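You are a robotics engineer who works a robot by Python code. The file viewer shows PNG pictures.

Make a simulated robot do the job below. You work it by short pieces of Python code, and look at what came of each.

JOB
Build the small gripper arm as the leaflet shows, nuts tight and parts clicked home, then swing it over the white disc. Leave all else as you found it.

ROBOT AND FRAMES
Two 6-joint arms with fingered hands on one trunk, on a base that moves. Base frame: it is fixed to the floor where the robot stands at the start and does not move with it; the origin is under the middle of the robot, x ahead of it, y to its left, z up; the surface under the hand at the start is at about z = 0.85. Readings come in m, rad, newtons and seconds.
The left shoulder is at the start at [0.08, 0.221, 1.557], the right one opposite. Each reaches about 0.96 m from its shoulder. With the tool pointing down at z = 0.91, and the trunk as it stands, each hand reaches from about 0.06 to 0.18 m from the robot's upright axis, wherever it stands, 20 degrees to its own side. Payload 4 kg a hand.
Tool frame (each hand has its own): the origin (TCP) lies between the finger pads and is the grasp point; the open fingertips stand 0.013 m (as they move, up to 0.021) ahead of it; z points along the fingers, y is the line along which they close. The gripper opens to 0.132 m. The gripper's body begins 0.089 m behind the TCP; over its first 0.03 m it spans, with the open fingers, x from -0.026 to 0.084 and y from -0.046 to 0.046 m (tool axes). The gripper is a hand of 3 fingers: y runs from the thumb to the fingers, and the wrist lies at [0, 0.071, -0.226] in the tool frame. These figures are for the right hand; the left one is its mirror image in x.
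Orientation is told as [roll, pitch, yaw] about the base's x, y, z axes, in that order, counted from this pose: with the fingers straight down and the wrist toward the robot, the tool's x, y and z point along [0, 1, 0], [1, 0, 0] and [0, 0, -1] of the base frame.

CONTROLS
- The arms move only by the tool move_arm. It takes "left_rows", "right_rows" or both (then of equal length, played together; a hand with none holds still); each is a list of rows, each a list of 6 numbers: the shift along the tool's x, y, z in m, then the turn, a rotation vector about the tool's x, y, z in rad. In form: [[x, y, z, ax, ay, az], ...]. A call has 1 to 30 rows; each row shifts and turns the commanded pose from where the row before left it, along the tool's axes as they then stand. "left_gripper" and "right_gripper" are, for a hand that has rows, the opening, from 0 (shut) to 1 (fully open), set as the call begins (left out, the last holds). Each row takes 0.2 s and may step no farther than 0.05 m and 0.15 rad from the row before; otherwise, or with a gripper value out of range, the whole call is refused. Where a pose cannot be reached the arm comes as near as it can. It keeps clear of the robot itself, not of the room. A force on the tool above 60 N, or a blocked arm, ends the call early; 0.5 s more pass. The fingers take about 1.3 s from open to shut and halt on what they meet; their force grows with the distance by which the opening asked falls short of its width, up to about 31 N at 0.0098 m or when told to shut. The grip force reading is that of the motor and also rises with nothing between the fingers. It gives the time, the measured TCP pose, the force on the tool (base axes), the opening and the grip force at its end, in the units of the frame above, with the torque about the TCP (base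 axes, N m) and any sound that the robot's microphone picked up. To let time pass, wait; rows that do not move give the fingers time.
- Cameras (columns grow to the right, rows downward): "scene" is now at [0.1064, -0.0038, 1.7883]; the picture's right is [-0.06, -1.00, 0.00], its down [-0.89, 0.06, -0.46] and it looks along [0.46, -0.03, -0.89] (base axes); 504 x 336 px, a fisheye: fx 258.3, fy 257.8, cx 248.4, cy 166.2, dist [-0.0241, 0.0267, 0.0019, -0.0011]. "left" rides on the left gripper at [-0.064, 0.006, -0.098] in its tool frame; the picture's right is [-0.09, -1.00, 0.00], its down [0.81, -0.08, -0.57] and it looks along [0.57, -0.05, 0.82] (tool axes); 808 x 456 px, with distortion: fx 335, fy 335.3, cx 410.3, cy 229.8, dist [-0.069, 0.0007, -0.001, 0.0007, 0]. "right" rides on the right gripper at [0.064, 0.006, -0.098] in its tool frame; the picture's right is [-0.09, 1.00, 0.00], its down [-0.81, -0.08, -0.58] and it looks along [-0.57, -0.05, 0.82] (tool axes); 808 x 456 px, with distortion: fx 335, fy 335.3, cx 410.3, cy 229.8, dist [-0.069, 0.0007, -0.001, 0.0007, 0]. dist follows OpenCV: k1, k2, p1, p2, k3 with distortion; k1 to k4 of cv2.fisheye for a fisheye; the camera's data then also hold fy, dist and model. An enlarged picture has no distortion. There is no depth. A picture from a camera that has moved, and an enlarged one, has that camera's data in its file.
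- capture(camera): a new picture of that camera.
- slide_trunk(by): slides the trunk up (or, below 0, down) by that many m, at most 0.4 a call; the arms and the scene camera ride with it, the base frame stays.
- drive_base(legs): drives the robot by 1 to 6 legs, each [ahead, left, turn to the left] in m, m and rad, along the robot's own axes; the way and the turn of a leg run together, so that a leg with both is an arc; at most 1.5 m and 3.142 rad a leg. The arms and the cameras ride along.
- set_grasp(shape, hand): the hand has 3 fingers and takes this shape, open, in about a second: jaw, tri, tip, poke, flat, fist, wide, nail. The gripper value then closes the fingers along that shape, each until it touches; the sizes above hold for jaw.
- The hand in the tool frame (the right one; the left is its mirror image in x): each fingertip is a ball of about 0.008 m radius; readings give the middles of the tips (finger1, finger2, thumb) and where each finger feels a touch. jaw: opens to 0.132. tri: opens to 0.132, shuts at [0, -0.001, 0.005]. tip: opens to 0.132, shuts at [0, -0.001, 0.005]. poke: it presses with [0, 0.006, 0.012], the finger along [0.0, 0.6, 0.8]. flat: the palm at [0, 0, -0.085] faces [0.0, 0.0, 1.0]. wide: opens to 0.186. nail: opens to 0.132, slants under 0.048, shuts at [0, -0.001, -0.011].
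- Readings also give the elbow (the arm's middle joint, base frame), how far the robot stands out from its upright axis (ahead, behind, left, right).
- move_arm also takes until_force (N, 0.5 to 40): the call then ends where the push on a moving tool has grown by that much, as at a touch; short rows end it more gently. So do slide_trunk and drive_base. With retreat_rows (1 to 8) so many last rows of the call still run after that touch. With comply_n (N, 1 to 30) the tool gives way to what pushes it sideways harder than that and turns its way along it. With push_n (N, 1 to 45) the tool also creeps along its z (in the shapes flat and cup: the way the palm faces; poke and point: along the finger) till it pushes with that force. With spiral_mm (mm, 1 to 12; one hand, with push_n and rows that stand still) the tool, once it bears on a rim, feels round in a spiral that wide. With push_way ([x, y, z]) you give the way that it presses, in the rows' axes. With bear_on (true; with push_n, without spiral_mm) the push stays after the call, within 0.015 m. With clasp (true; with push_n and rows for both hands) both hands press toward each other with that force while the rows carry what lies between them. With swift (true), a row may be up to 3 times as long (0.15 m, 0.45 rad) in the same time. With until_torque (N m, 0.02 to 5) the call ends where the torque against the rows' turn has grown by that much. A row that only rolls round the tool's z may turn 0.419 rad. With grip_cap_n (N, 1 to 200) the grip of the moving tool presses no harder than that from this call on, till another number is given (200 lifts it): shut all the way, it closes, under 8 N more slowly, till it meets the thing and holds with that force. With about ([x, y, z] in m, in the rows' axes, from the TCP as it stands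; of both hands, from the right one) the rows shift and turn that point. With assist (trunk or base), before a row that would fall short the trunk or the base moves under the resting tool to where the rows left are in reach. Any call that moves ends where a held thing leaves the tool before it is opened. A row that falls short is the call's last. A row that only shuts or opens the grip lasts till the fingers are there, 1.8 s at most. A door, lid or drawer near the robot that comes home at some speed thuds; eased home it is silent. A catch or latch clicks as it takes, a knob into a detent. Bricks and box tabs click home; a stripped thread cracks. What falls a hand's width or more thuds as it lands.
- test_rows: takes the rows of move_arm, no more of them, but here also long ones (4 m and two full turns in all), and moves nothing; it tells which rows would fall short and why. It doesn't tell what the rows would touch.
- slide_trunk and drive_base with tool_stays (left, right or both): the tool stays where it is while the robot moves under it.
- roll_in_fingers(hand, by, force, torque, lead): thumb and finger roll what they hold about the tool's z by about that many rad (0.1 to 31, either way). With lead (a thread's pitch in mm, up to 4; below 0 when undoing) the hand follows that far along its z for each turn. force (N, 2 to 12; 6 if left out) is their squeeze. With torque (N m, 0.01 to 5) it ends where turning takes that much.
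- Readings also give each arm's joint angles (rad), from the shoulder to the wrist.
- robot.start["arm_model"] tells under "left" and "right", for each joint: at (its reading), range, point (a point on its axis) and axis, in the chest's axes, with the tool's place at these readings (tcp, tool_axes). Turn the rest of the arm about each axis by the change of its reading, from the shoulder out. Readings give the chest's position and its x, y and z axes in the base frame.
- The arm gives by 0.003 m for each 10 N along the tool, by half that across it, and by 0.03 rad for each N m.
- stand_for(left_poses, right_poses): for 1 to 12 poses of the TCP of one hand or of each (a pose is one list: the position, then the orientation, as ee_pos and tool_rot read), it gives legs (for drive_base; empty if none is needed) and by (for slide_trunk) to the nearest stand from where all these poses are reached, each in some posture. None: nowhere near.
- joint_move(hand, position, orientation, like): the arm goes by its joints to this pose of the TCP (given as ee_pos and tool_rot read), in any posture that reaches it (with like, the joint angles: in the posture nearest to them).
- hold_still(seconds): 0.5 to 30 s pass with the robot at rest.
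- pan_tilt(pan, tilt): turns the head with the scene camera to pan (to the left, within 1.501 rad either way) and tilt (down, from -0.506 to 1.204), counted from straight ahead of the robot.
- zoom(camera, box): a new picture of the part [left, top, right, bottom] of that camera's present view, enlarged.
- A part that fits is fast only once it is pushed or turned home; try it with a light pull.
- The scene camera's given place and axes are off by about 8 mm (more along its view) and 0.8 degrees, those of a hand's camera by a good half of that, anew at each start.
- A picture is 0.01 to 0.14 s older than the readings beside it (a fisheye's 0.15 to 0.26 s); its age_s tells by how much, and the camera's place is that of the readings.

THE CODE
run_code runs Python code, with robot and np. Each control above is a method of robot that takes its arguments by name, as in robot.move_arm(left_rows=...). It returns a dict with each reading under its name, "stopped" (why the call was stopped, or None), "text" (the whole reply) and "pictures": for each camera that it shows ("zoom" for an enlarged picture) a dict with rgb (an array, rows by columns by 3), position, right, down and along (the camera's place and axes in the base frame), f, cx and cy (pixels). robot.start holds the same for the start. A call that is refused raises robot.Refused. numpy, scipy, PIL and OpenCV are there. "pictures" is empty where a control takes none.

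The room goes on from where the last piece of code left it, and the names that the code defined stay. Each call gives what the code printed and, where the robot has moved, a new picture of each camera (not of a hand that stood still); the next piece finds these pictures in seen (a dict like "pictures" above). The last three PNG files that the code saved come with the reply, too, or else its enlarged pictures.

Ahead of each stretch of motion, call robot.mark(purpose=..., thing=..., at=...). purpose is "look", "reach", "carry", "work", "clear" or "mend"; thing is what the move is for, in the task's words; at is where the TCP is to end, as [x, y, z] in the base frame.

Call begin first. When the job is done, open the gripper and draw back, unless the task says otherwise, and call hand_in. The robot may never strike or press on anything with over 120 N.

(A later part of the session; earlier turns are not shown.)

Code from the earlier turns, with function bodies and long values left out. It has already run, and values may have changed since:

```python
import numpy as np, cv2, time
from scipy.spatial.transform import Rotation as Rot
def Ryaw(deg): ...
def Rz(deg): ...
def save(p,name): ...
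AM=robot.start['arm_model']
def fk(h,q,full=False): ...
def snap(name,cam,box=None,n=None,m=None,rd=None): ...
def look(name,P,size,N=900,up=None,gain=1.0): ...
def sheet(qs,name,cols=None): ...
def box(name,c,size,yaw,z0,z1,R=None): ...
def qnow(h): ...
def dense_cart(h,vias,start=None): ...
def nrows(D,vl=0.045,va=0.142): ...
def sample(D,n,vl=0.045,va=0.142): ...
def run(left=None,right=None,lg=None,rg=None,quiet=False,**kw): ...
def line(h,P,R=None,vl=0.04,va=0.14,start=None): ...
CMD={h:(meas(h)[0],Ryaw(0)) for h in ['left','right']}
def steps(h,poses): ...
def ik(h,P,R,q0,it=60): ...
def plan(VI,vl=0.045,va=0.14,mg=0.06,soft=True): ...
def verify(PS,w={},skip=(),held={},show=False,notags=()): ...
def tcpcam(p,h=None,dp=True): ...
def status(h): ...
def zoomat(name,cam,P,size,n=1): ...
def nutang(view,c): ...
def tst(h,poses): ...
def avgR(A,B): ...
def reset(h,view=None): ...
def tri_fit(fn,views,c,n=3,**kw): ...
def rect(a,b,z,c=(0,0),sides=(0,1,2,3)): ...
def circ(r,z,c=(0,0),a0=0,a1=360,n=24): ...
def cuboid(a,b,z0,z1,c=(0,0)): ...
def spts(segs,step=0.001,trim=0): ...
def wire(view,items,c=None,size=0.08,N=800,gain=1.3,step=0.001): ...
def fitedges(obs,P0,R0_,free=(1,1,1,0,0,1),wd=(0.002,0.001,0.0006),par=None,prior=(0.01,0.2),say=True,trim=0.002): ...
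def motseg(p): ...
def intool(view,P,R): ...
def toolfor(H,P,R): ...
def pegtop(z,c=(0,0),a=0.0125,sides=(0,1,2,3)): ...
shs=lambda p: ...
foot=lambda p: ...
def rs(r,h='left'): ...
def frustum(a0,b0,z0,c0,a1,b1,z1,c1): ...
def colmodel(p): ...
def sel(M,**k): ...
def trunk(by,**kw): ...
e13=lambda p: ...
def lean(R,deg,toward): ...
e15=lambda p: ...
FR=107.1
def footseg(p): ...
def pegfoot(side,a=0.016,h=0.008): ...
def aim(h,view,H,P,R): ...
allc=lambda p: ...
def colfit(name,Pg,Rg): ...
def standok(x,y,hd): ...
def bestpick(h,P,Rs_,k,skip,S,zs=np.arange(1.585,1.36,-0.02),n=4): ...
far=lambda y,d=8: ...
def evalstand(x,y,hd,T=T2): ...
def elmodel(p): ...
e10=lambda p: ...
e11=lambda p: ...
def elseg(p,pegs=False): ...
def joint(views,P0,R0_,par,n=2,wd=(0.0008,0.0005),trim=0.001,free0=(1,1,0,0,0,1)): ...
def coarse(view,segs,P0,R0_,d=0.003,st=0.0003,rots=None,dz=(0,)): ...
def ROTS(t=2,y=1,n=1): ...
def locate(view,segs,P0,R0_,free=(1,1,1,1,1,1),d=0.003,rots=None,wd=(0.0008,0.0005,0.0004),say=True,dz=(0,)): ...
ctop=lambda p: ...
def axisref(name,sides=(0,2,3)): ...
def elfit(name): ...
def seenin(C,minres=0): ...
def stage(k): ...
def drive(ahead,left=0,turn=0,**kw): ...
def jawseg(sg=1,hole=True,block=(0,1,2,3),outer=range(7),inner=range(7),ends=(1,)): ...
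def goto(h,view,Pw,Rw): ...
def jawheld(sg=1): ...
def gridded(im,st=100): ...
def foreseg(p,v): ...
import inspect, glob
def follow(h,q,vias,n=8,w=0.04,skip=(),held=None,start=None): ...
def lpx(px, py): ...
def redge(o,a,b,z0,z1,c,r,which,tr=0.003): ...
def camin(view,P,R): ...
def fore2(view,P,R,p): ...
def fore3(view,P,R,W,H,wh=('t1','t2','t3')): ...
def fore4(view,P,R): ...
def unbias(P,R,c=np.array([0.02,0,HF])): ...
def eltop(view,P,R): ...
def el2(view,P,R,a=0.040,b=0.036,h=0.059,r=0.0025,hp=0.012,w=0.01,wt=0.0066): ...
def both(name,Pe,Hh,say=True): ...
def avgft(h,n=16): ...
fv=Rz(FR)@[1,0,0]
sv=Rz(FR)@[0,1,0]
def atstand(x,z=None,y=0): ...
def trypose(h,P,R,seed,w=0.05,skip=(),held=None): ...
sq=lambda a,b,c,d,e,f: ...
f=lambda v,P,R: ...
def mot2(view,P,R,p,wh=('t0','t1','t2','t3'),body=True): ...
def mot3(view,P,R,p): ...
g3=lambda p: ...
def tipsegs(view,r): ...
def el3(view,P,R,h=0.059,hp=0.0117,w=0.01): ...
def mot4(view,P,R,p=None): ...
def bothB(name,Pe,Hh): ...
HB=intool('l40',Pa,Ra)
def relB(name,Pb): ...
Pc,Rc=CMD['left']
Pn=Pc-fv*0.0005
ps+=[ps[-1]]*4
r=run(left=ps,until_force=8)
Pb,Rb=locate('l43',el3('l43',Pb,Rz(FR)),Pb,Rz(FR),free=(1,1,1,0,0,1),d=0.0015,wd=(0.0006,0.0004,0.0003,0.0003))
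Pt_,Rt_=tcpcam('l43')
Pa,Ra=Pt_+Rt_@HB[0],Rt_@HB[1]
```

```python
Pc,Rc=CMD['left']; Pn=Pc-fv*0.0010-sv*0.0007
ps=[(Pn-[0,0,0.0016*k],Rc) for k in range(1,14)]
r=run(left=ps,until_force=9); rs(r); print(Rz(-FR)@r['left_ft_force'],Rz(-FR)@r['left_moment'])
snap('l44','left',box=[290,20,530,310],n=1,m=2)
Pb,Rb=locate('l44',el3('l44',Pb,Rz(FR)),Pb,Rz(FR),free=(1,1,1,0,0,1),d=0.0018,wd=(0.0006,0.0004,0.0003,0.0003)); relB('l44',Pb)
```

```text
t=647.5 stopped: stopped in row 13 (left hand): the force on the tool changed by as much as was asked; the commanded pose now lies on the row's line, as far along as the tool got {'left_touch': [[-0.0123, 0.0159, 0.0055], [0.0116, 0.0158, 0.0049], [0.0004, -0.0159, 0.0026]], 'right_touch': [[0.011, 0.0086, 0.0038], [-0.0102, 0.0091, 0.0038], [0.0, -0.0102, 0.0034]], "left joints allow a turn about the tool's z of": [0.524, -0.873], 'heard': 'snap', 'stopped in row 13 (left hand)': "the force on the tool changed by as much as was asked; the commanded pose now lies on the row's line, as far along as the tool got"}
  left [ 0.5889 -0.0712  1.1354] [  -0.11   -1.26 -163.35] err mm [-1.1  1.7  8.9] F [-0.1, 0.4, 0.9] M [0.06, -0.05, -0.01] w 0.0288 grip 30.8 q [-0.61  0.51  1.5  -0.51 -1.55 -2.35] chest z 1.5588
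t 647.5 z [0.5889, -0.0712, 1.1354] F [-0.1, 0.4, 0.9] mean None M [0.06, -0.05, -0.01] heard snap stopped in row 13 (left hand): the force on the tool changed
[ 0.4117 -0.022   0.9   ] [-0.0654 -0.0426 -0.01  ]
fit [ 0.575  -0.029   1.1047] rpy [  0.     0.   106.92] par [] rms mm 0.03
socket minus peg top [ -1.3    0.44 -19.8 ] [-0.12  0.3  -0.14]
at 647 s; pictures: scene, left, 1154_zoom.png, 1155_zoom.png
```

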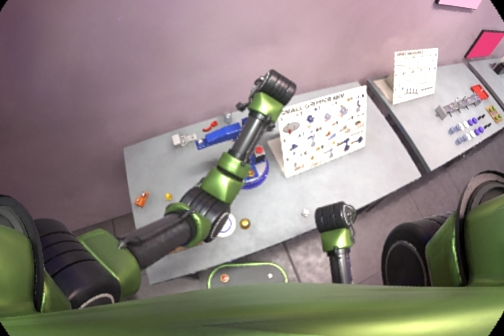

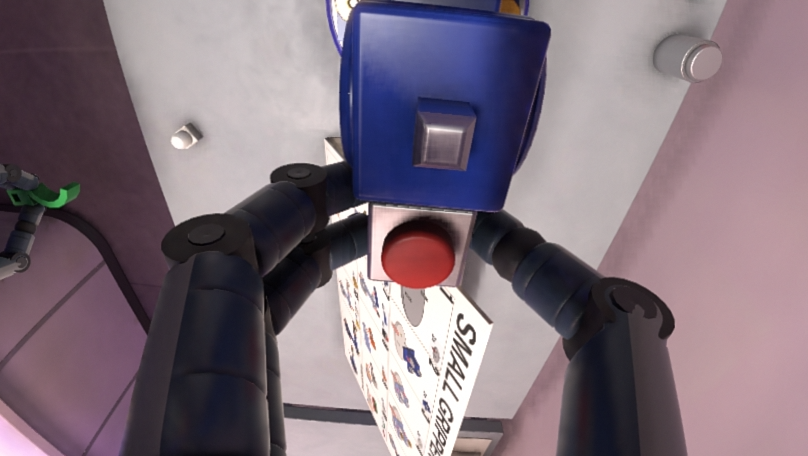

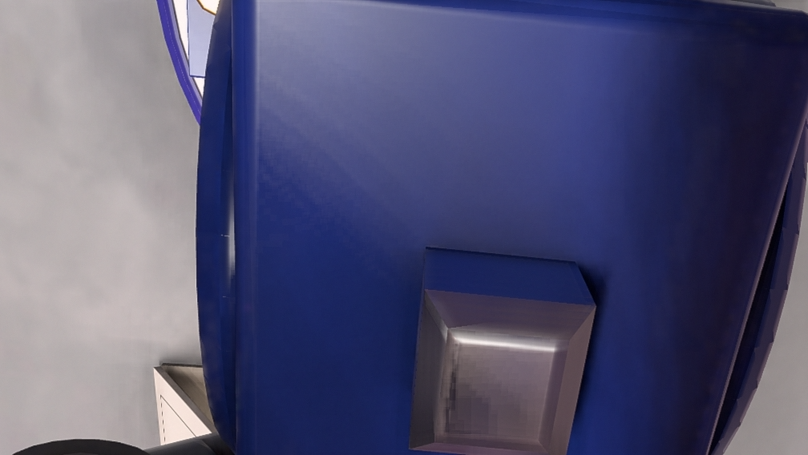

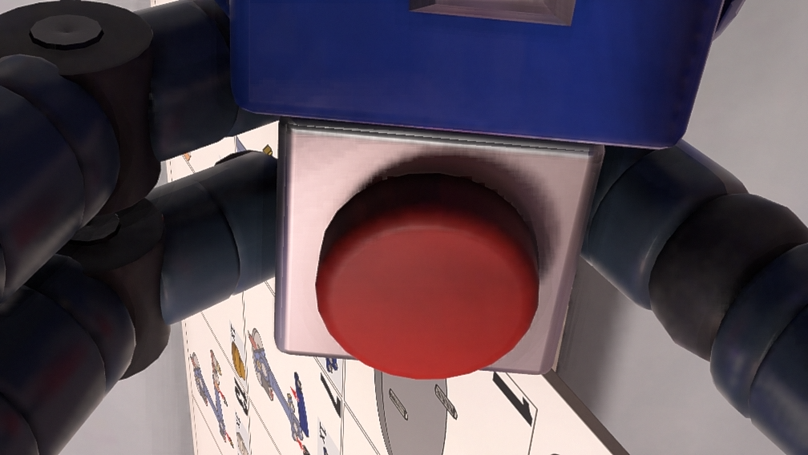

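```python
reset('left','l44'); Pc,Rc=CMD['left']
ps=[(Pc+[0,0,0.0012*k],Rc) for k in range(1,4)]; ps+=[ps[-1]]*3
r=run(left=ps); rs(r)
C=np.array([0.44,0.418,0.87]); print(seenin(C))
sheet([look(v,C,0.11,600) for _,v in seenin(C)[:6]],'a.png',3)
```

```text
t=648.7 stopped: None {'left_mean force': [-0.44, -0.16, -7.22], 'left_touch': [[-0.0123, 0.0158, 0.0057], [0.0107, 0.0158, 0.0053], [0.0003, -0.0163, 0.003]], 'right_mean force': [-0.26, 0.31, -0.09], 'right_touch': [[0.011, 0.008, 0.0043], [-0.0106, 0.009, 0.0038], [-0.0005, -0.009, 0.0032]], "left joints allow a turn about the tool's z of": [0.524, -0.873]}
  left [ 0.5889 -0.0711  1.1359] [  -0.11   -1.26 -163.35] err mm [ 0.8  0.6 -1.8] F [-0.3, 0.3, -9.6] M [0.03, -0.12, -0.01] w 0.0287 grip 31.1 q [-0.61  0.51  1.5  -0.51 -1.56 -2.36] chest z 1.56
t 648.7 z [0.5889, -0.0711, 1.1359] F [-0.3, 0.3, -9.6] mean [-0.44, -0.16, -7.22] M [0.03, -0.12, -0.01] heard None 
[(0.251, 'l16'), (0.267, 'l13'), (0.268, 'l15'), (0.318, 'l0'), (0.365, 'l22'), (0.56, 'l14'), (0.575, 's1'), (0.628, 's0'), (0.641, 's7')]
at 649 s; pictures: scene, a.png
```

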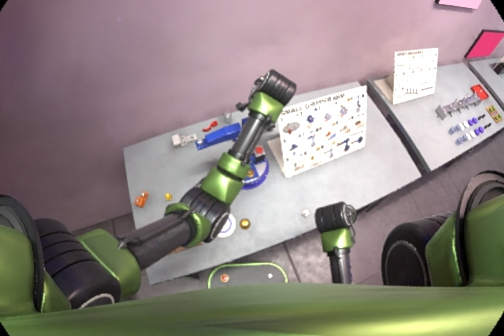

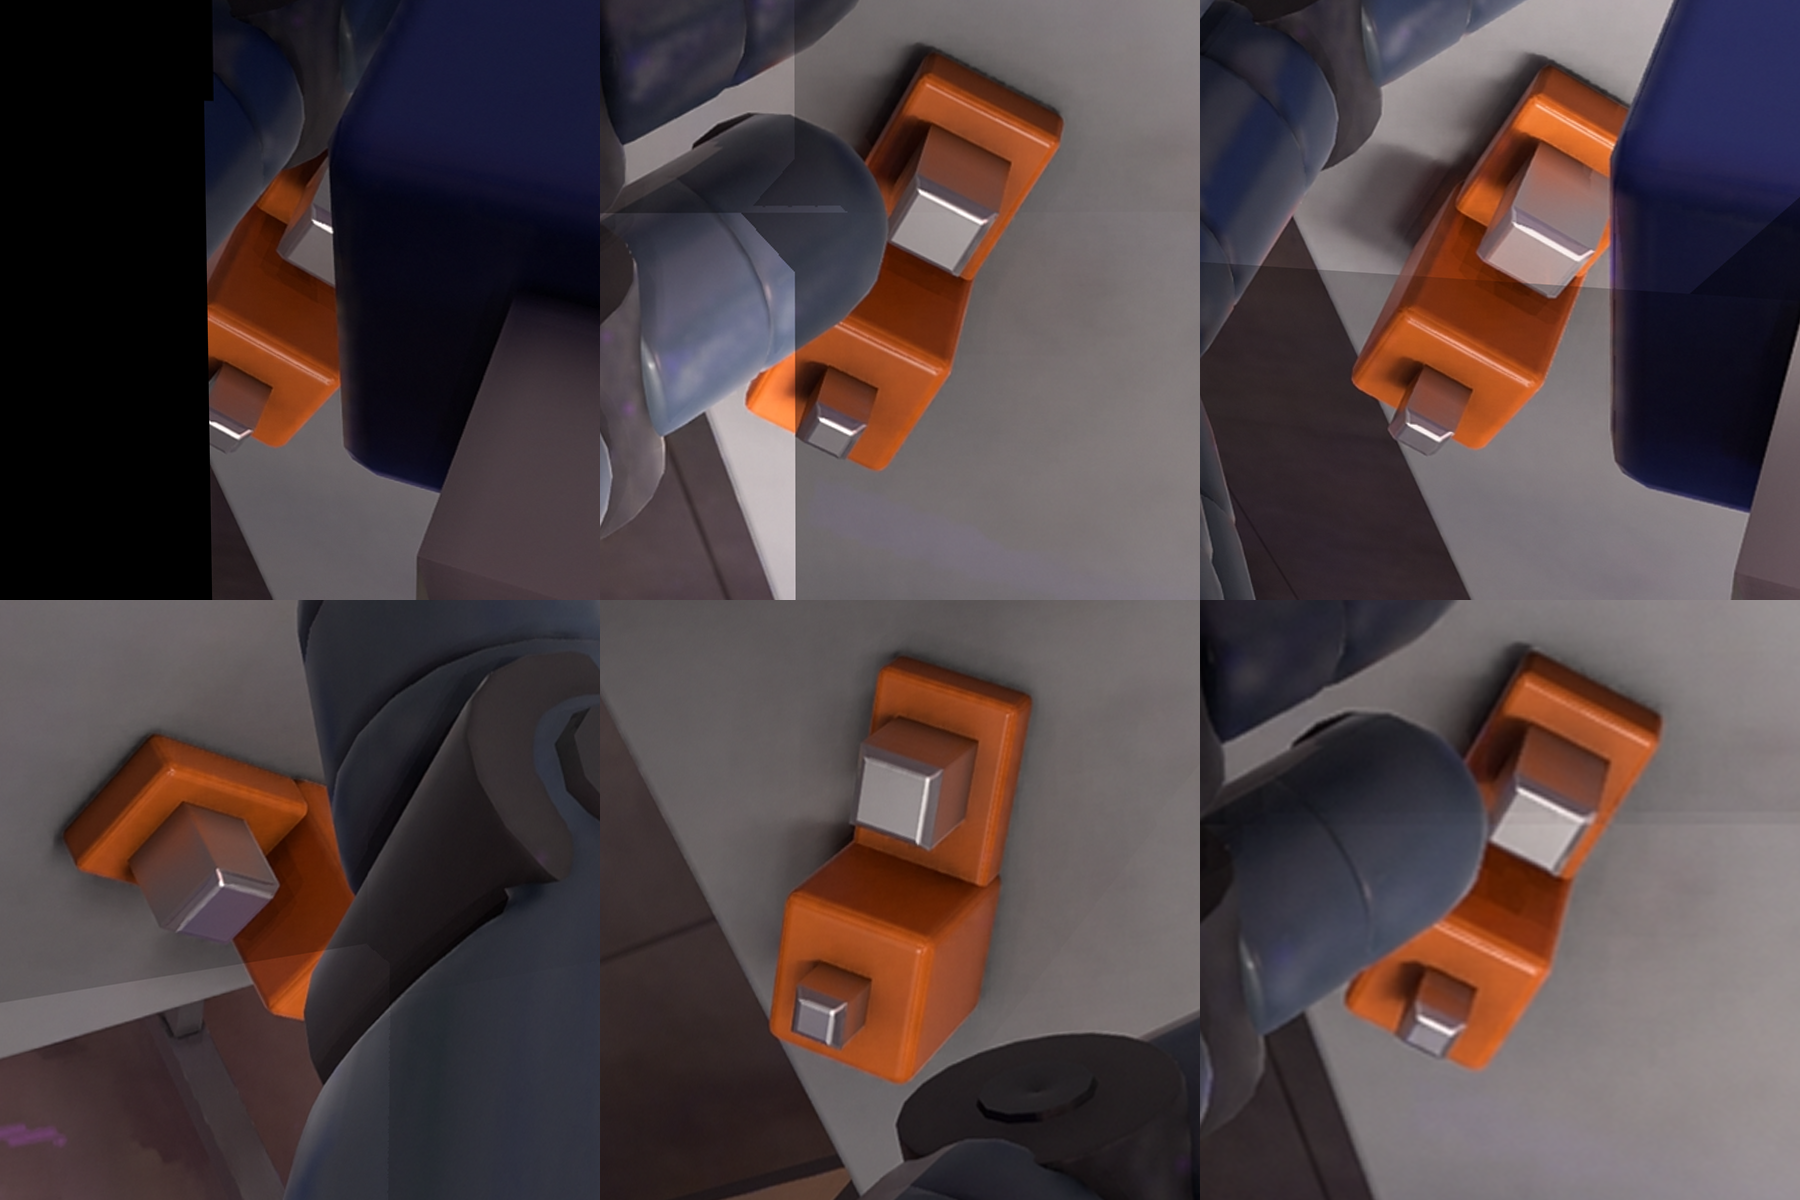

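```python
stage(5.5)
def sides(o,a,b,c=(0,0),m=0.002):
    return [k for k in range(4) if (o[:2]-c)@[(1,0),(0,1),(-1,0),(0,-1)][k]>[a,b][k%2]/2+m]
def pegseg(o,c,z0,w,h,ch,foot=True):
    """outline of a square peg: the far edges of its shoulder, the near edges of its foot, its two outer uprights"""
    vis=sides(o,w,w,c);C=[(w/2,-w/2),(w/2,w/2),(-w/2,w/2),(-w/2,-w/2)];S=[]
    if foot:S+=rect(w,w,z0,c,sides=vis)
    for k in range(4):
        if (k in vis)!=((k-1)%4 in vis):S.append(((c[0]+C[k][0],c[1]+C[k][1],z0+(0 if foot else 0.004)),(c[0]+C[k][0],c[1]+C[k][1],z0+h-ch)))
    for k in range(4):
        if k not in vis:
            d=-((o[:2]-c)@[(1,0),(0,1),(-1,0),(0,-1)][k])+w/2
            S+=rect(w,w,z0+h-ch,c,sides=(k,)) if d/(o[2]-z0-h)<0.5 else rect(w-1.25*ch,w-1.25*ch,z0+h,c,sides=(k,))
    return S
def wr1(view,P,R,p,plate=True):
    a,hW,xp,t,Lf,W=p;o=camin(view,P,R);vis=sides(o,a,a)
    S=redge(o,a,a,0,hW,(0,0),0.002,['t%d'%k for k in range(4) if k not in vis])
    S+=[(s[0]+(s[1]-s[0])*0.3,s[1]) for s in redge(o,a,a,0,hW,(0,0),0.002,['v%d'%k for k in range(4) if (k in vis)!=((k-1)%4 in vis)])]
    S+=pegseg(o,(0,0),hW,0.01,0.0117,0.002)+pegseg(o,(xp,0),t,0.016,0.018,0.003)
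    if plate:
        L=Lf-a/2;c=(a/2+L/2,0);vp=sides(o,L,W,c);S+=redge(o,L,W,0,t,c,0.0012,[('b%d' if k in vp else 't%d')%k for k in (0,1,3)])
    return S
pW=np.array([0.031,0.034,0.0363,0.009,0.052,0.030]); PW=np.array([0.4265,0.4235,0.848]); RW=Rz(-20)
sheet([wire(v,[(wr1(v,PW,RW,pW),PW,RW)],size=0.11,N=600) for v in ('l22','l13','s7')],'a.png')
```

```text
at 649 s; pictures: a.png
```

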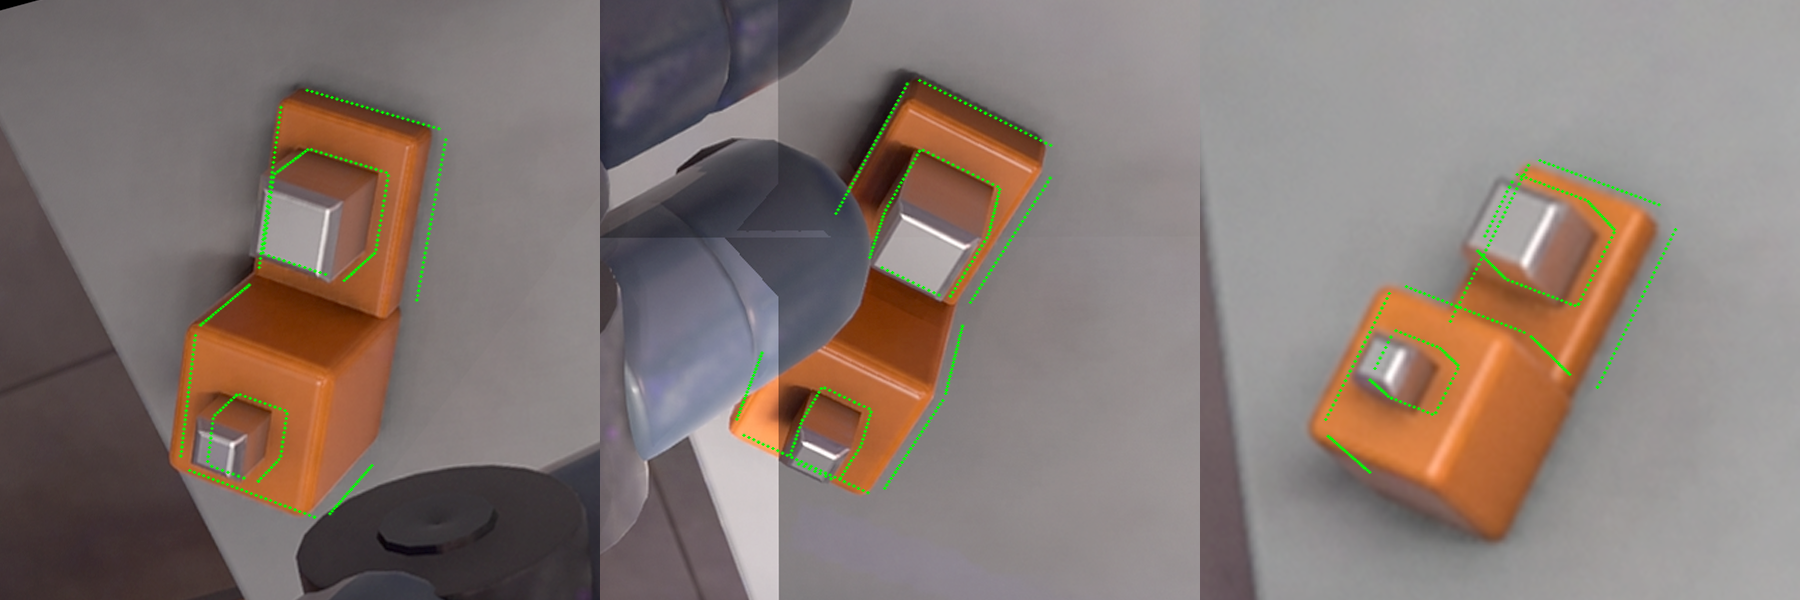

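```python
PW,RW=locate('l22',wr1('l22',PW,RW,pW),PW,RW,free=(1,1,0,0,0,1),d=0.004,rots=ROTS(0,2))
box('wrist',(PW+RW@[0.018,0,0])[:2],(0.068,0.031),-21,0.85,0.895)
yw=Rot.from_matrix(RW).as_euler('xyz',degrees=True)[2]+90
Pc,Rc=CMD['left']; P0_=Pc-[0,0,0.003]; Gw=PW+[0,0,0.0225]
CMD['left']=(P0_,Rc)
VI={'left':[(P0_+[0.001,-0.003,0.055],Rc),([0.52,-0.05,1.215],Ryaw(-155)),([0.40,0.12,1.16],Ryaw(-100)),([0.39,0.3,1.03],Ryaw(-20)),(Gw+[-0.005,-0.02,0.07],Ryaw(58)),(Gw+[0,0,0.045],Ryaw(yw))]}
PS=plan(VI,mg=0.05); verify(PS,w={'left':0.052},skip=('table','m_motB','m_elp','m_elp2'),show=True); CMD['left']=(Pc,Rc)
```

```text
fit [0.427  0.4256 0.848 ] rpy [  0.     0.   -21.52] par [] rms mm 0.15
0 [ 0.5884 -0.0725  1.1436] [  -0.   -1. -163.] [-0.61  0.53  1.49 -0.51 -1.56 -2.36] True 0.45 (0.0097, 'm_el', 'tip')
1 [ 0.589  -0.0743  1.1702] [  -0.   -1. -163.] [-0.61  0.56  1.52 -0.51 -1.61 -2.39] True 0.39 (0.0112, 'm_el', 'tip')
2 [ 0.5719 -0.0696  1.2027] [  -0.   -1. -162.] [-0.62  0.56  1.63 -0.54 -1.72 -2.41] True 0.29 (0.0292, 'm_el', 'tip')
3 [ 0.5314 -0.0554  1.2136] [  -0.   -0. -157.] [-0.66  0.49  1.79 -0.62 -1.83 -2.38] True 0.17 (0.0257, 'm_elq', 'tip')
4 [ 0.4966 -0.0323  1.2134] [   0.    0. -149.] [-0.67  0.41  1.91 -0.7  -1.94 -2.32] True 0.07 (0.0414, 'm_el', 'tip')
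5 [ 0.4834 -0.0068  1.211 ] [   3.    3. -142.] [-0.67  0.34  2.01 -0.78 -1.96 -2.25] True 0.05 (0.0559, 'm_el', 'tip')
6 [0.4758 0.0227 1.206 ] [   5.    5. -135.] [-0.65  0.26  2.09 -0.84 -1.96 -2.17] True 0.05 (0.0558, 'm_fore', 'tip')
7 [0.4704 0.0549 1.1984] [   8.    7. -128.] [-0.62  0.19  2.15 -0.89 -1.96 -2.09] True 0.05 (0.0562, 'm_fore2', 'tip')
8 [0.4679 0.0877 1.1888] [  11.    7. -120.] [-0.57  0.13  2.19 -0.92 -1.96 -2.  ] True 0.05 (0.046, 'm_fore2', 'tip')
9 [0.4696 0.1191 1.1781] [  13.    7. -112.] [-0.51  0.09  2.2  -0.94 -1.96 -1.9 ] True 0.05 (0.0387, 'm_fore2', 'tip')
10 [0.4745 0.1482 1.166 ] [  15.    6. -104.] [-0.44  0.07  2.19 -0.93 -1.96 -1.81] True 0.05 (0.0332, 'm_fore2', 'tip')
11 [0.4785 0.1758 1.1515] [ 16.   5. -96.] [-0.36  0.04  2.17 -0.91 -1.96 -1.7 ] True 0.05 (0.0163, 'm_fore2', 'tip')
12 [0.4816 0.2016 1.1353] [ 18.   3. -89.] [-0.29  0.02  2.14 -0.88 -1.96 -1.59] True 0.05 (0.0257, 'm_fore2', 'tip')
13 [0.4842 0.2254 1.1184] [ 19.   0. -81.] [-0.22  0.01  2.1  -0.84 -1.96 -1.48] True 0.05 (0.0392, 'm_fore2', 'finger')
14 [0.4865 0.2473 1.1016] [ 20.  -2. -74.] [-0.15  0.    2.07 -0.8  -1.96 -1.37] True 0.05 (0.0575, 'm_fore2', 'finger')
15 [0.4886 0.2674 1.0853] [ 20.  -5. -67.] [-0.08  0.    2.03 -0.75 -1.96 -1.25] True 0.05 (0.0751, 'm_fore2', 'finger')
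16 [0.4906 0.286  1.0698] [ 20.  -8. -59.] [-0.02  0.    1.98 -0.69 -1.96 -1.14] True 0.05 (0.0921, 'm_fore2', 'finger')
17 [0.4926 0.3031 1.0555] [ 20. -11. -52.] [ 0.04  0.01  1.94 -0.63 -1.96 -1.03] True 0.05 (0.1093, 'm_fore2', 'finger')
18 [0.4945 0.3189 1.0426] [ 19. -14. -44.] [ 0.09  0.01  1.9  -0.57 -1.96 -0.92] True 0.05 (0.126, 'm_fore2', 'wrist')
19 [0.4964 0.3334 1.0311] [ 18. -17. -37.] [ 0.14  0.02  1.86 -0.51 -1.96 -0.81] True 0.05 (0.1196, 'wrist', 'tip')
20 [0.4986 0.3465 1.0212] [ 17. -20. -29.] [ 0.19  0.03  1.82 -0.44 -1.96 -0.69] True 0.05 (0.106, 'wrist', 'tip')
21 [0.5011 0.358  1.0125] [ 15. -23. -21.] [ 0.23  0.05  1.79 -0.37 -1.96 -0.58] True 0.05 (0.0945, 'wrist', 'tip')
22 [0.5035 0.3684 1.0049] [ 13. -25. -13.] [ 0.27  0.06  1.75 -0.3  -1.96 -0.47] True 0.05 (0.0847, 'wrist', 'tip')
23 [0.5055 0.3776 0.9978] [ 10. -27.  -4.] [ 0.3   0.07  1.72 -0.23 -1.96 -0.35] True 0.05 (0.0763, 'wrist', 'tip')
24 [0.5067 0.3859 0.9912] [  7. -28.   4.] [ 0.34  0.09  1.68 -0.15 -1.96 -0.24] True 0.05 (0.0689, 'wrist', 'tip')
25 [0.5068 0.3934 0.9847] [  3. -28.  13.] [ 0.37  0.1   1.65 -0.08 -1.96 -0.12] True 0.05 (0.0622, 'wrist', 'tip')
26 [0.5058 0.4004 0.9781] [  0. -27.  22.] [ 0.4   0.12  1.62 -0.01 -1.96 -0.01] True 0.05 (0.0559, 'wrist', 'tip')
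27 [0.5032 0.4069 0.9712] [ -3. -26.  31.] [ 0.43  0.13  1.58  0.07 -1.96  0.1 ] True 0.05 (0.0496, 'wrist', 'tip')
28 [0.4991 0.4131 0.9638] [ -5. -23.  39.] [ 0.46  0.15  1.54  0.14 -1.96  0.21] True 0.05 (0.043, 'wrist', 'tip')
29 [0.4931 0.4191 0.9557] [ -6. -20.  47.] [ 0.49  0.16  1.5   0.21 -1.96  0.32] True 0.05 (0.0362, 'wrist', 'tip')
30 [0.485  0.4249 0.9467] [ -7. -17.  54.] [ 0.52  0.18  1.45  0.27 -1.96  0.42] True 0.05 (0.029, 'wrist', 'tip')
31 [0.4746 0.4307 0.9364] [ -7. -13.  61.] [ 0.56  0.2   1.4   0.33 -1.96  0.52] True 0.05 (0.0209, 'wrist', 'tip')
32 [0.4618 0.436  0.9239] [-5. -9. 67.] [ 0.59  0.22  1.33  0.37 -1.96  0.6 ] True 0.05 (0.0107, 'wrist', 'tip')
33 [0.452  0.4388 0.9138] [-4. -6. 70.] [ 0.62  0.23  1.27  0.4  -1.96  0.65] True 0.05 (0.0022, 'wrist', 'tip')
34 [0.4486 0.4396 0.9105] [-3. -5. 71.] [ 0.63  0.24  1.25  0.41 -1.96  0.66] True 0.05 (-0.0005, 'wrist', 'tip')
left 35 rows; joint margin 0.05, largest joint step 0.16 bad [] clearance (-0.0005, 'wrist', 'tip', 34) end q [ 0.63  0.24  1.25  0.41 -1.96  0.66]
arm to arm 0.1795 [(np.float64(0.0443), np.float64(0.1383))]
every row is in reach
left
at 649 s; pictures: scene
```

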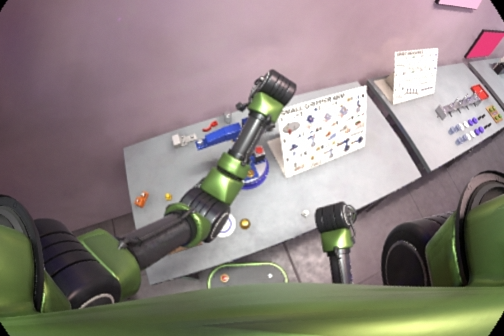

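```python
src='''
def dlean(h,D,q0=None,mg=0.06):
    """the same places, the tool leaned just so far that the wrist's bend keeps within its range"""
    q=qnow(h) if q0 is None else q0;out=[];lim=AM[h]['range'][5][0]+mg;rv=np.zeros(3);first=None
    for i,(P,R) in enumerate(D[::3]+[D[-1]]):
        for k in range(25):
            q,ok,m=ik(h,P,Rot.from_rotvec(rv).as_matrix()@R,q)
            if first is None:first=min(lim,q[5])
            e=min(lim,first+0.004*i)-q[5];a=fk(h,q,True)[2][4].copy();a[2]=0;a/=np.linalg.norm(a);t=max(0,rv@a+1.3*e);new=a*t
            if np.linalg.norm(new-rv)<1e-3:break
            rv=new
        out.append((P,Rot.from_rotvec(rv).as_matrix()@R))
    return out
def plan2(VI,vl=0.045,va=0.14,mg=0.06):
    D={h:dlean(h,dense_cart(h,v),mg=mg) for h,v in VI.items()}
    n=max(nrows(d,vl,va) for d in D.values());return {h:sample(d,n,vl,va) for h,d in D.items()}
'''
open('lib16.py','w').write(src+inspect.getsource(sides)+inspect.getsource(pegseg)); exec(src)
CMD['left']=(P0_,Rc)
VI={'left':[(P0_+[0.001,-0.003,0.055],Rc),([0.52,-0.05,1.21],Ryaw(-157)),([0.42,0.09,1.14],Ryaw(-110)),([0.44,0.27,1.0],Ryaw(-35)),(Gw+[0.012,-0.02,0.075],Ryaw(50)),(Gw+[0,0,0.05],Ryaw(yw))]}
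PS=plan2(VI,mg=0.05); verify(PS,w={'left':0.052},skip=('table','m_motB','m_elp','m_elp2'),show=True); CMD['left']=(Pc,Rc)
```

```text
0 [ 0.5884 -0.0725  1.1435] [  -0.   -1. -163.] [-0.61  0.53  1.49 -0.51 -1.56 -2.36] True 0.45 (0.0097, 'm_el', 'tip')
1 [ 0.589  -0.0743  1.1699] [  -0.   -1. -163.] [-0.61  0.56  1.52 -0.51 -1.61 -2.39] True 0.39 (0.0112, 'm_el', 'tip')
2 [ 0.5712 -0.0694  1.2005] [  -0.   -1. -162.] [-0.62  0.55  1.63 -0.54 -1.71 -2.41] True 0.29 (0.0272, 'm_el', 'tip')
3 [ 0.5305 -0.055   1.209 ] [  -0.   -0. -158.] [-0.66  0.47  1.79 -0.6  -1.82 -2.39] True 0.19 (0.0217, 'm_elq', 'tip')
4 [ 0.4953 -0.0309  1.2067] [   0.    0. -151.] [-0.67  0.39  1.92 -0.68 -1.91 -2.34] True 0.09 (0.0358, 'm_el', 'tip')
5 [ 0.4712 -0.0077  1.1976] [   1.    1. -144.] [-0.68  0.31  2.02 -0.75 -1.96 -2.25] True 0.05 (0.0549, 'm_el', 'tip')
6 [0.4543 0.0125 1.1873] [   4.    4. -137.] [-0.7   0.21  2.1  -0.83 -1.96 -2.14] True 0.05 (0.0593, 'm_fore', 'tip')
7 [0.4404 0.0326 1.1757] [   8.    6. -130.] [-0.71  0.13  2.16 -0.89 -1.96 -2.02] True 0.05 (0.0673, 'm_fore2', 'tip')
8 [0.4297 0.0525 1.1635] [  12.    8. -123.] [-0.71  0.05  2.2  -0.94 -1.96 -1.88] True 0.05 (0.0697, 'm_fore2', 'tip')
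9 [0.4225 0.0724 1.151 ] [  15.    8. -115.] [-0.7  -0.02  2.23 -0.97 -1.96 -1.74] True 0.05 (0.0711, 'm_fore2', 'tip')
10 [0.4201 0.0924 1.1385] [  19.    7. -108.] [-0.67 -0.08  2.24 -0.96 -1.96 -1.59] True 0.05 (0.0714, 'm_fore2', 'tip')
11 [0.4207 0.1126 1.1249] [  21.    4. -101.] [-0.62 -0.12  2.24 -0.93 -1.96 -1.46] True 0.05 (0.0747, 'm_fore2', 'tip')
12 [0.4224 0.133  1.1094] [ 23.   1. -94.] [-0.55 -0.15  2.23 -0.89 -1.96 -1.34] True 0.05 (0.0771, 'm_fore2', 'tip')
13 [0.4249 0.1533 1.0929] [ 23.  -2. -86.] [-0.47 -0.17  2.2  -0.83 -1.96 -1.24] True 0.05 (0.0669, 'm_fore2', 'tip')
14 [0.4278 0.1733 1.0757] [ 23.  -5. -79.] [-0.39 -0.18  2.17 -0.77 -1.96 -1.14] True 0.05 (0.0628, 'm_fore2', 'tip')
15 [0.4309 0.1927 1.0587] [ 22.  -8. -72.] [-0.31 -0.18  2.13 -0.71 -1.96 -1.05] True 0.05 (0.0608, 'm_fore2', 'finger')
16 [0.434  0.2116 1.0423] [ 21. -10. -64.] [-0.23 -0.17  2.08 -0.65 -1.96 -0.96] True 0.05 (0.0656, 'm_fore2', 'finger')
17 [0.4367 0.2298 1.0273] [ 20. -13. -56.] [-0.16 -0.17  2.04 -0.59 -1.96 -0.87] True 0.05 (0.0791, 'm_fore2', 'finger')
18 [0.4388 0.2471 1.0141] [ 18. -15. -49.] [-0.09 -0.16  2.   -0.54 -1.96 -0.78] True 0.05 (0.0974, 'm_fore2', 'finger')
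19 [0.4399 0.2634 1.0036] [ 17. -17. -41.] [-0.03 -0.15  1.96 -0.48 -1.96 -0.69] True 0.05 (0.0997, 'yellow', 'tip')
20 [0.44   0.2787 0.9958] [ 16. -19. -33.] [ 0.03 -0.14  1.94 -0.42 -1.96 -0.6 ] True 0.05 (0.0916, 'yellow', 'tip')
21 [0.44   0.2936 0.9895] [ 14. -21. -25.] [ 0.09 -0.14  1.92 -0.36 -1.96 -0.51] True 0.05 (0.085, 'yellow', 'tip')
22 [0.44   0.308  0.9841] [ 12. -23. -17.] [ 0.15 -0.13  1.9  -0.3  -1.96 -0.42] True 0.05 (0.08, 'yellow', 'tip')
23 [0.4399 0.322  0.9795] [ 10. -25.  -9.] [ 0.2  -0.12  1.88 -0.24 -1.96 -0.33] True 0.05 (0.077, 'yellow', 'tip')
24 [0.4399 0.3355 0.9754] [  8. -26.  -0.] [ 0.26 -0.11  1.86 -0.17 -1.96 -0.24] True 0.05 (0.0754, 'yellow', 'tip')
25 [0.4398 0.3485 0.9715] [  5. -27.   9.] [ 0.31 -0.1   1.84 -0.11 -1.96 -0.15] True 0.05 (0.075, 'yellow', 'tip')
26 [0.4397 0.361  0.9675] [  2. -27.  17.] [ 0.36 -0.08  1.81 -0.04 -1.96 -0.05] True 0.05 (0.0699, 'wrist', 'tip')
27 [0.4396 0.3729 0.9632] [ -1. -26.  26.] [ 0.41 -0.07  1.78  0.03 -1.96  0.04] True 0.05 (0.0617, 'wrist', 'tip')
28 [0.4394 0.3841 0.9584] [ -4. -25.  34.] [ 0.45 -0.04  1.75  0.1  -1.96  0.14] True 0.05 (0.0536, 'wrist', 'tip')
29 [0.4393 0.3947 0.9528] [ -6. -23.  43.] [ 0.49 -0.02  1.7   0.17 -1.96  0.24] True 0.05 (0.0455, 'wrist', 'tip')
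30 [0.439  0.4045 0.9463] [ -8. -20.  50.] [ 0.53  0.01  1.65  0.23 -1.96  0.34] True 0.05 (0.0373, 'wrist', 'tip')
31 [0.4367 0.4131 0.9381] [ -8. -17.  58.] [ 0.57  0.04  1.59  0.29 -1.96  0.44] True 0.05 (0.0289, 'wrist', 'tip')
32 [0.4315 0.4202 0.9286] [ -7. -13.  64.] [ 0.6   0.07  1.53  0.34 -1.96  0.53] True 0.05 (0.021, 'wrist', 'tip')
33 [0.4281 0.4243 0.9225] [ -7. -11.  68.] [ 0.62  0.09  1.48  0.37 -1.96  0.59] True 0.05 (0.0162, 'wrist', 'tip')
34 [0.427  0.4256 0.9205] [ -6. -10.  69.] [ 0.63  0.1   1.47  0.38 -1.96  0.61] True 0.05 (0.0146, 'wrist', 'tip')
left 35 rows; joint margin 0.05, largest joint step 0.16 bad [] clearance (0.0097, 'm_el', 'tip', 0) end q [ 0.63  0.1   1.47  0.38 -1.96  0.61]
arm to arm 0.1702 [(np.float64(0.044), np.float64(0.1372))]
every row is in reach
left
at 649 s; pictures: scene
```

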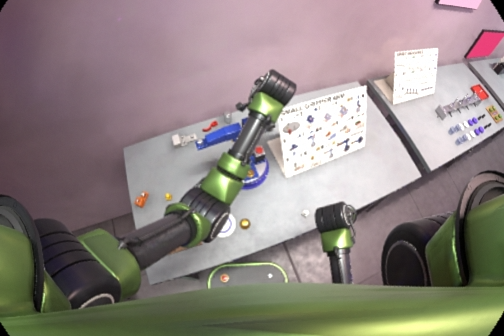

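```python
robot.mark(purpose='clear',thing='small motor',at=[float(P0_[0]),float(P0_[1]),float(P0_[2]+0.055)])
up_=line('left',P0_+[0.001,-0.003,0.055],Rc,vl=0.025,start=(P0_,Rc))
r=run(left=[(P0_,Rc)]*3+up_,lg=0.052/0.132)
VI={'left':[([0.52,-0.05,1.21],Ryaw(-155)),([0.42,0.09,1.14],Ryaw(-108)),([0.44,0.27,1.0],Ryaw(-35)),(Gw+[0.012,-0.02,0.075],Ryaw(50)),(Gw+[0,0,0.05],Ryaw(yw))]}
PS=plan2(VI,vl=0.049,va=0.149,mg=0.05); verify(PS,w={'left':0.052},skip=('table',))
```

```text
t=650.9 stopped: None {'right_touch': [[0.0112, 0.0082, 0.0045], [-0.0105, 0.0091, 0.0041], [0.0002, -0.0104, 0.0033]], "left joints allow a turn about the tool's z of": [0.524, -0.698]}
  left [ 0.5898 -0.0752  1.1888] [  -0.11   -1.38 -163.35] err mm [ 0.7 -0.5 -0.9] F [0.2, 0.4, -0.4] M [0.01, -0.01, 0.02] w 0.0513 grip 0.1 q [-0.61  0.57  1.56 -0.52 -1.66 -2.41] chest z 1.5596
left 32 rows; joint margin 0.05, largest joint step 0.16 bad [] clearance (0.0145, 'wrist', 'tip', 31) end q [ 0.63  0.1   1.47  0.38 -1.96  0.6 ]
arm to arm 0.1657 [(np.float64(0.0439), np.float64(0.1442))]
every row is in reach
left
at 651 s; pictures: scene, left
```

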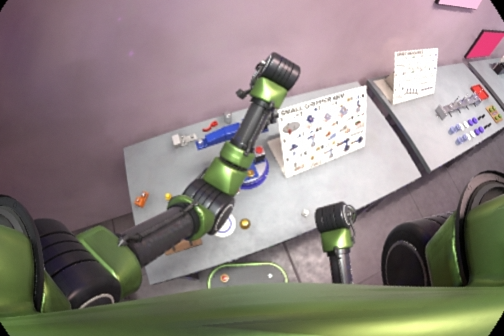

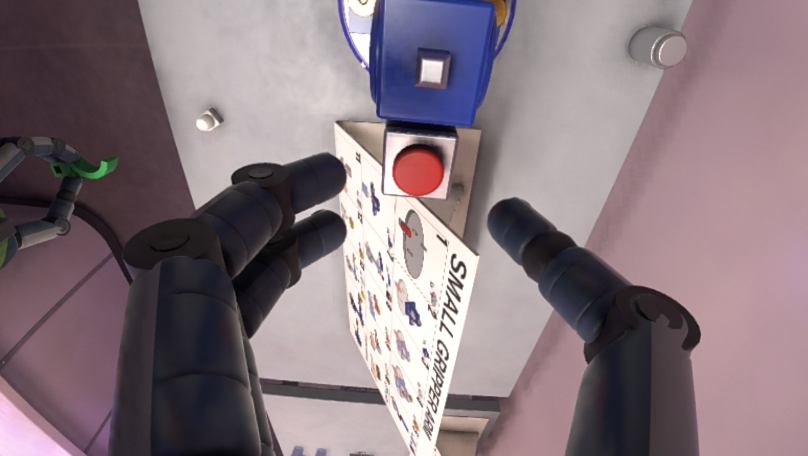

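```python
snap('l45','left',box=[0,0,808,230],n=4,m=2)
D=dlean('left',dense_cart('left',VI['left']),mg=0.05); ps=sample(D,30,0.049,0.149); print(steps('left',ps))
robot.mark(purpose='reach',thing='orange wrist',at=[float(v) for v in Gw])
r=run(left=ps,swift=True)
zoomat('l46','left',PW+RW@[0.018,0,0.02],0.09); status('left')
P_,R_=locate('l46',wr1('l46',PW,RW,pW),PW,RW,free=(1,1,0,0,0,1),d=0.004,rots=ROTS(0,2))
save(wire('l46',[(wr1('l46',P_,R_,pW),P_,R_)],size=0.09,N=1000),'a.png')
```

```text
(np.float64(0.0463), np.float64(0.1547))
t=657.9 stopped: None {'right_touch': [[0.0109, 0.0079, 0.004], [-0.0118, 0.0091, 0.0035], [-0.0001, -0.01, 0.0032]], "left joints allow a turn about the tool's z of": [0.175, -2.269]}
  left [0.4244 0.4256 0.9191] [-6.07 -9.57 68.81] err mm [-2.6 -0.  -1.4] F [-0.1, 1.0, 0.4] M [0.01, -0.01, -0.04] w 0.0513 grip 0.0 q [ 0.63  0.09  1.49  0.38 -1.97  0.6 ] chest z 1.5589
left cam tcp [0.4243 0.4253 0.9194] [-6.16 -9.56 68.78] | read [0.4244 0.4256 0.9191] [-6.07 -9.57 68.81] | cmd [0.427  0.4256 0.9205] [-6.33 -9.8  69.02] | cam-cmd [-2.7 -0.4 -1.1] read-cmd [-2.6 -0.  -1.4]
fit [0.4281 0.4248 0.848 ] rpy [  0.    0.  -19.2] par [] rms mm 0.11
at 658 s; pictures: scene, left, a.png
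```

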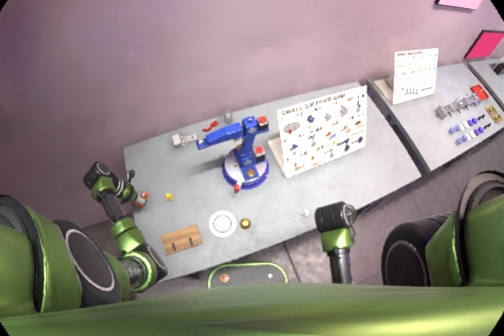

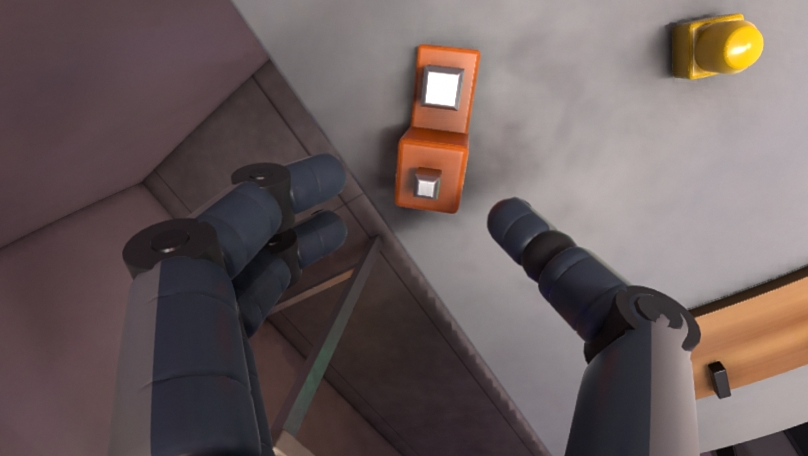

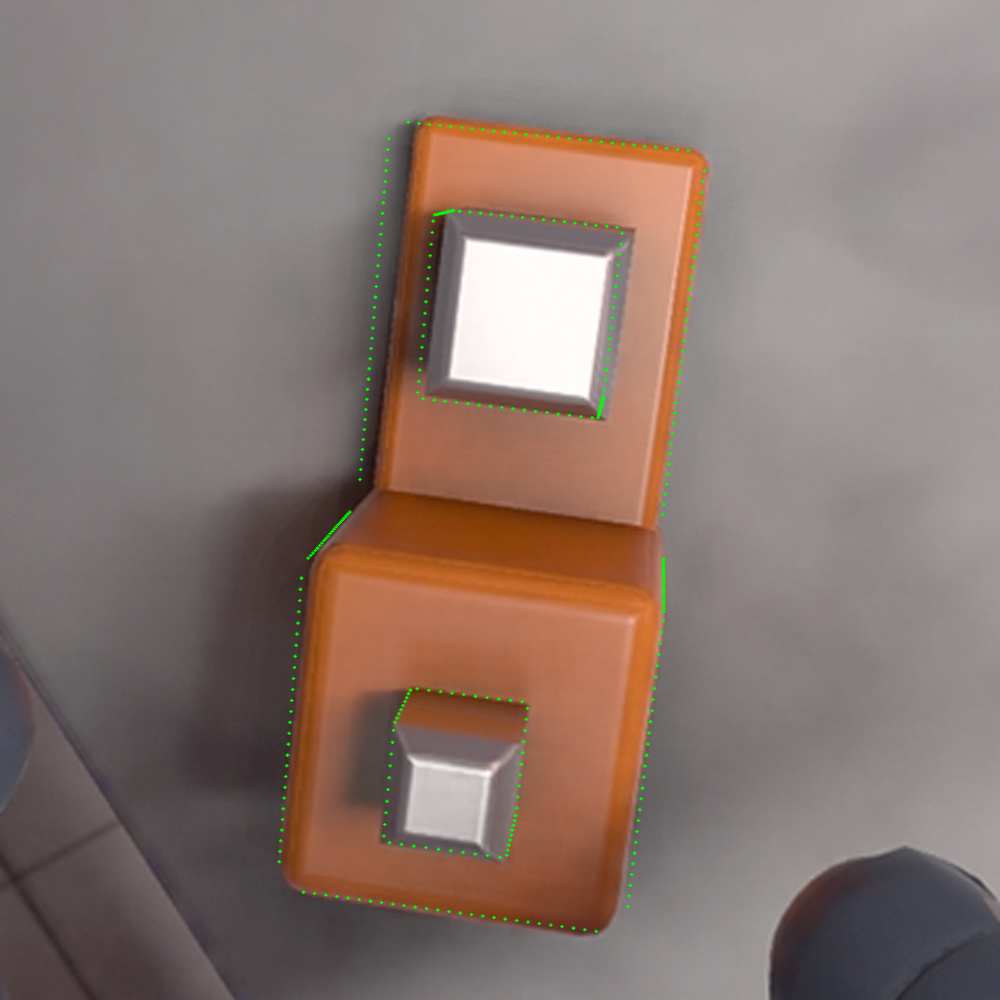

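```python
def wr2(view,P,R,p,plate=True,big=True):
    a,b,hW,xp,t,Lf,W=p;o=camin(view,P,R);vis=sides(o,a,b)
    S=redge(o,a,b,0,hW,(0,0),0.002,['t%d'%k for k in range(4) if k not in vis])
    S+=[(s[0]+(s[1]-s[0])*0.4,s[1]) for s in redge(o,a,b,0,hW,(0,0),0.002,['v%d'%k for k in range(4) if (k in vis)!=((k-1)%4 in vis)])]
    S+=rect(0.01,0.01,hW,sides=(0,))+[((0.005,s*0.005,hW),(0.005,s*0.005,hW+0.0097)) for s in (1,-1)]+rect(0.01,0.01,hW+0.0097,sides=(1,3))
    if big:S+=rect(0.016,0.016,t+0.015,(xp,0),sides=(1,2,3))
    if plate:
        L=Lf-a/2;c=(a/2+L/2,0);S+=redge(o,L,W,0,t,c,0.0012,['t0','t1','t3'])+[((a/2,-W/2+.002,t),(a/2,W/2-.002,t))]
    return S
pW=np.array([0.030,0.030,0.034,0.0363,0.009,0.052,0.028])
P_,R_=locate('l46',wr2('l46',P_,Rz(-20.3),pW),P_,Rz(-20.3),free=(1,1,0,0,0,1),d=0.002,rots=ROTS(0,0.7))
ix=[0,1,3,5,6]
def g4(p,ix=ix): q=pW.copy();q[ix]=p;return q
P_,R_,p_=fitedges([('l46',lambda p:wr2('l46',P_,R_,g4(p)))],P_,R_,free=(1,1,1,0,0,1),par=pW[ix],wd=(0.001,0.0007,0.0005,0.0004),trim=0.001); pW=g4(p_); PW,RW=P_,R_
w1=wire('l46',[(wr2('l46',P_,R_,pW),P_,R_)],size=0.09,N=900)
yw=Rot.from_matrix(RW).as_euler('xyz',degrees=True)[2]+90
Gw=np.r_[PW[:2],0.8705]; Pc,Rc=goto('left','l46',Gw,lean(Ryaw(yw),0.5,yw)); Pn=CMD['left'][0]
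D=dlean('left',dense_cart('left',[(np.r_[Pc[:2],Pn[2]-0.018],CMD['left'][1]),(Pc,Rc)]),mg=0.03); ps=sample(D,nrows(D,0.015),0.015); verify({'left':ps},skip=('table','wrist'),show=True)
save(w1,'a.png')
```

```text
fit [0.4292 0.4243 0.848 ] rpy [  0.     0.   -20.55] par [] rms mm 0.08
fit [0.43   0.4238 0.8512] rpy [  0.    0.  -20.6] par [29.72 29.38 36.45 50.34 27.31] rms mm 0.03
0 [0.4283 0.4253 0.917 ] [ -6. -10.  69.] [ 0.62  0.1   1.46  0.38 -1.95  0.61] True 0.06 (0.085, 'yellow', 'tip')
1 [0.432  0.4243 0.9067] [ -6. -10.  69.] [ 0.61  0.11  1.42  0.38 -1.91  0.6 ] True 0.09 (0.0794, 'yellow', 'tip')
2 [0.4327 0.4241 0.8935] [-6. -9. 69.] [ 0.61  0.13  1.36  0.38 -1.88  0.59] True 0.12 (0.0747, 'yellow', 'tip')
3 [0.4327 0.4241 0.8801] [-4. -6. 69.] [ 0.61  0.18  1.25  0.38 -1.88  0.6 ] True 0.12 (0.0704, 'yellow', 'finger')
4 [0.4327 0.4241 0.8724] [-1. -1. 70.] [ 0.62  0.26  1.11  0.39 -1.91  0.62] True 0.09 (0.0699, 'yellow', 'finger')
5 [0.4327 0.4241 0.8716] [-0.  0. 70.] [ 0.62  0.29  1.06  0.4  -1.93  0.62] True 0.08 (0.0704, 'yellow', 'finger')
left 6 rows; joint margin 0.06, largest joint step 0.15 bad [] clearance (0.0699, 'yellow', 'finger', 4) end q [ 0.62  0.29  1.06  0.4  -1.93  0.62]
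arm to arm 0.3417 [(np.float64(0.0134), np.float64(0.1015))]
every row is in reach
at 658 s; pictures: scene, a.png
```

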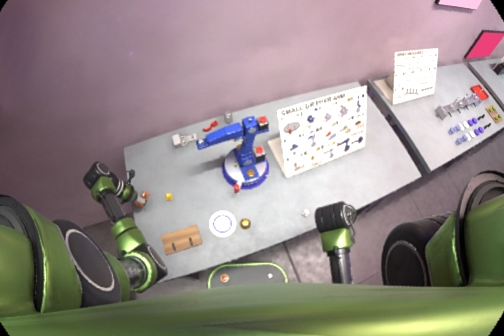

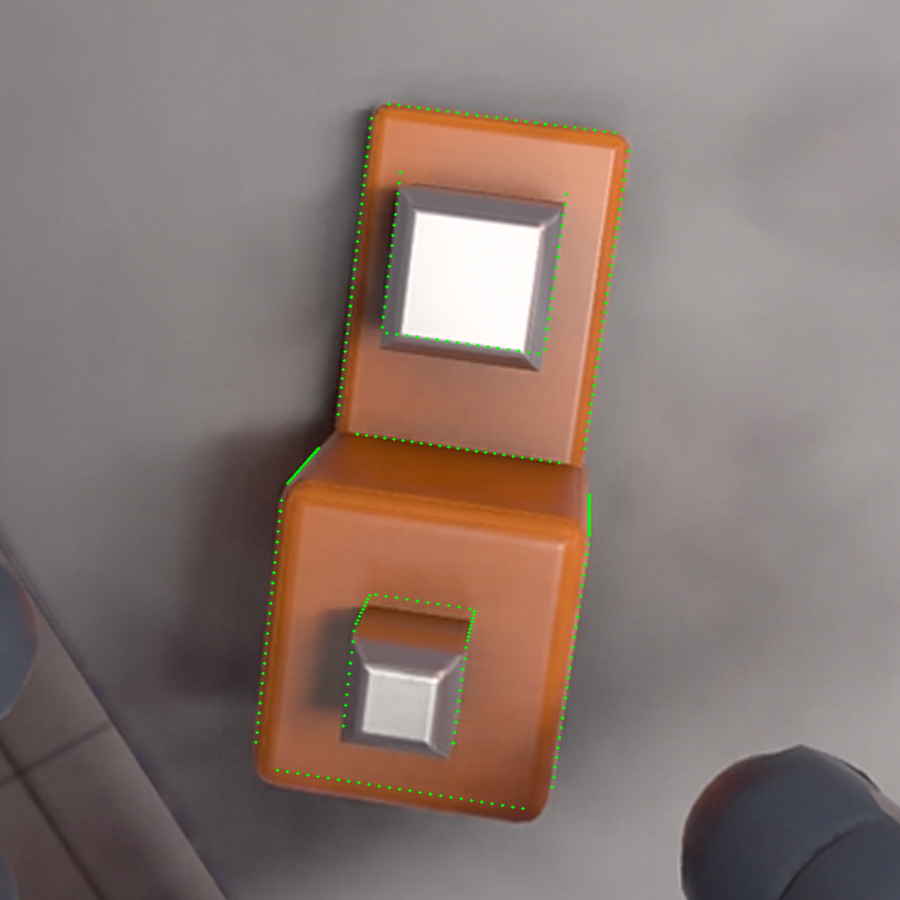

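```python
Gw=np.array([0.4284,0.4247,0.8695]); Pc,Rc=goto('left','l46',Gw,lean(Ryaw(yw),0.5,yw))
Rmid=avgR(CMD['left'][1],Rc)
D=dlean('left',dense_cart('left',[(np.r_[Pc[:2],Pn[2]-0.024],Rmid),(Pc,Rc)]),mg=0.03); ps=sample(D,nrows(D,0.015),0.015); verify({'left':ps},skip=('table','wrist'))
r=run(left=ps,until_force=6)
zoomat('l47','left',PW+RW@[0.018,0,0.02],0.08); status('left')
q6=look('l46',PW+RW@[0.017,0,0.02],0.075,1000,gain=1.2); q7=look('l47',PW+RW@[0.017,0,0.02],0.075,1000,gain=1.2)
save(gridded(q6['rgb']),'a.png'); save(gridded(q7['rgb']),'b.png')
```

```text
left 5 rows; joint margin 0.05, largest joint step 0.12 bad [] clearance (0.0715, 'yellow', 'finger', 4) end q [ 0.62  0.28  1.06  0.4  -1.93  0.62]
arm to arm 0.3417 [(np.float64(0.0144), np.float64(0.0594))]
every row is in reach
t=660.5 stopped: None {'right_touch': [[0.0108, 0.0081, 0.0036], [-0.0111, 0.0082, 0.0037], [-0.0002, -0.0109, 0.0038]], "left joints allow a turn about the tool's z of": [0.349, -2.269]}
  left [0.4291 0.4254 0.8697] [ 0.23  0.29 69.44] err mm [-2.   0.3 -0.9] F [0.1, 0.3, -0.1] M [0.0, 0.03, 0.0] w 0.0513 grip 0.0 q [ 0.62  0.27  1.08  0.39 -1.94  0.62] chest z 1.5589
left cam tcp [0.4288 0.4263 0.8692] [ 0.11  0.28 69.39] | read [0.4291 0.4254 0.8697] [ 0.23  0.29 69.44] | cmd [0.4311 0.4251 0.8706] [-0.13  0.23 69.62] | cam-cmd [-2.3  1.3 -1.5] read-cmd [-2.   0.3 -0.9]
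at 660 s; pictures: scene, left, a.png, b.png
```

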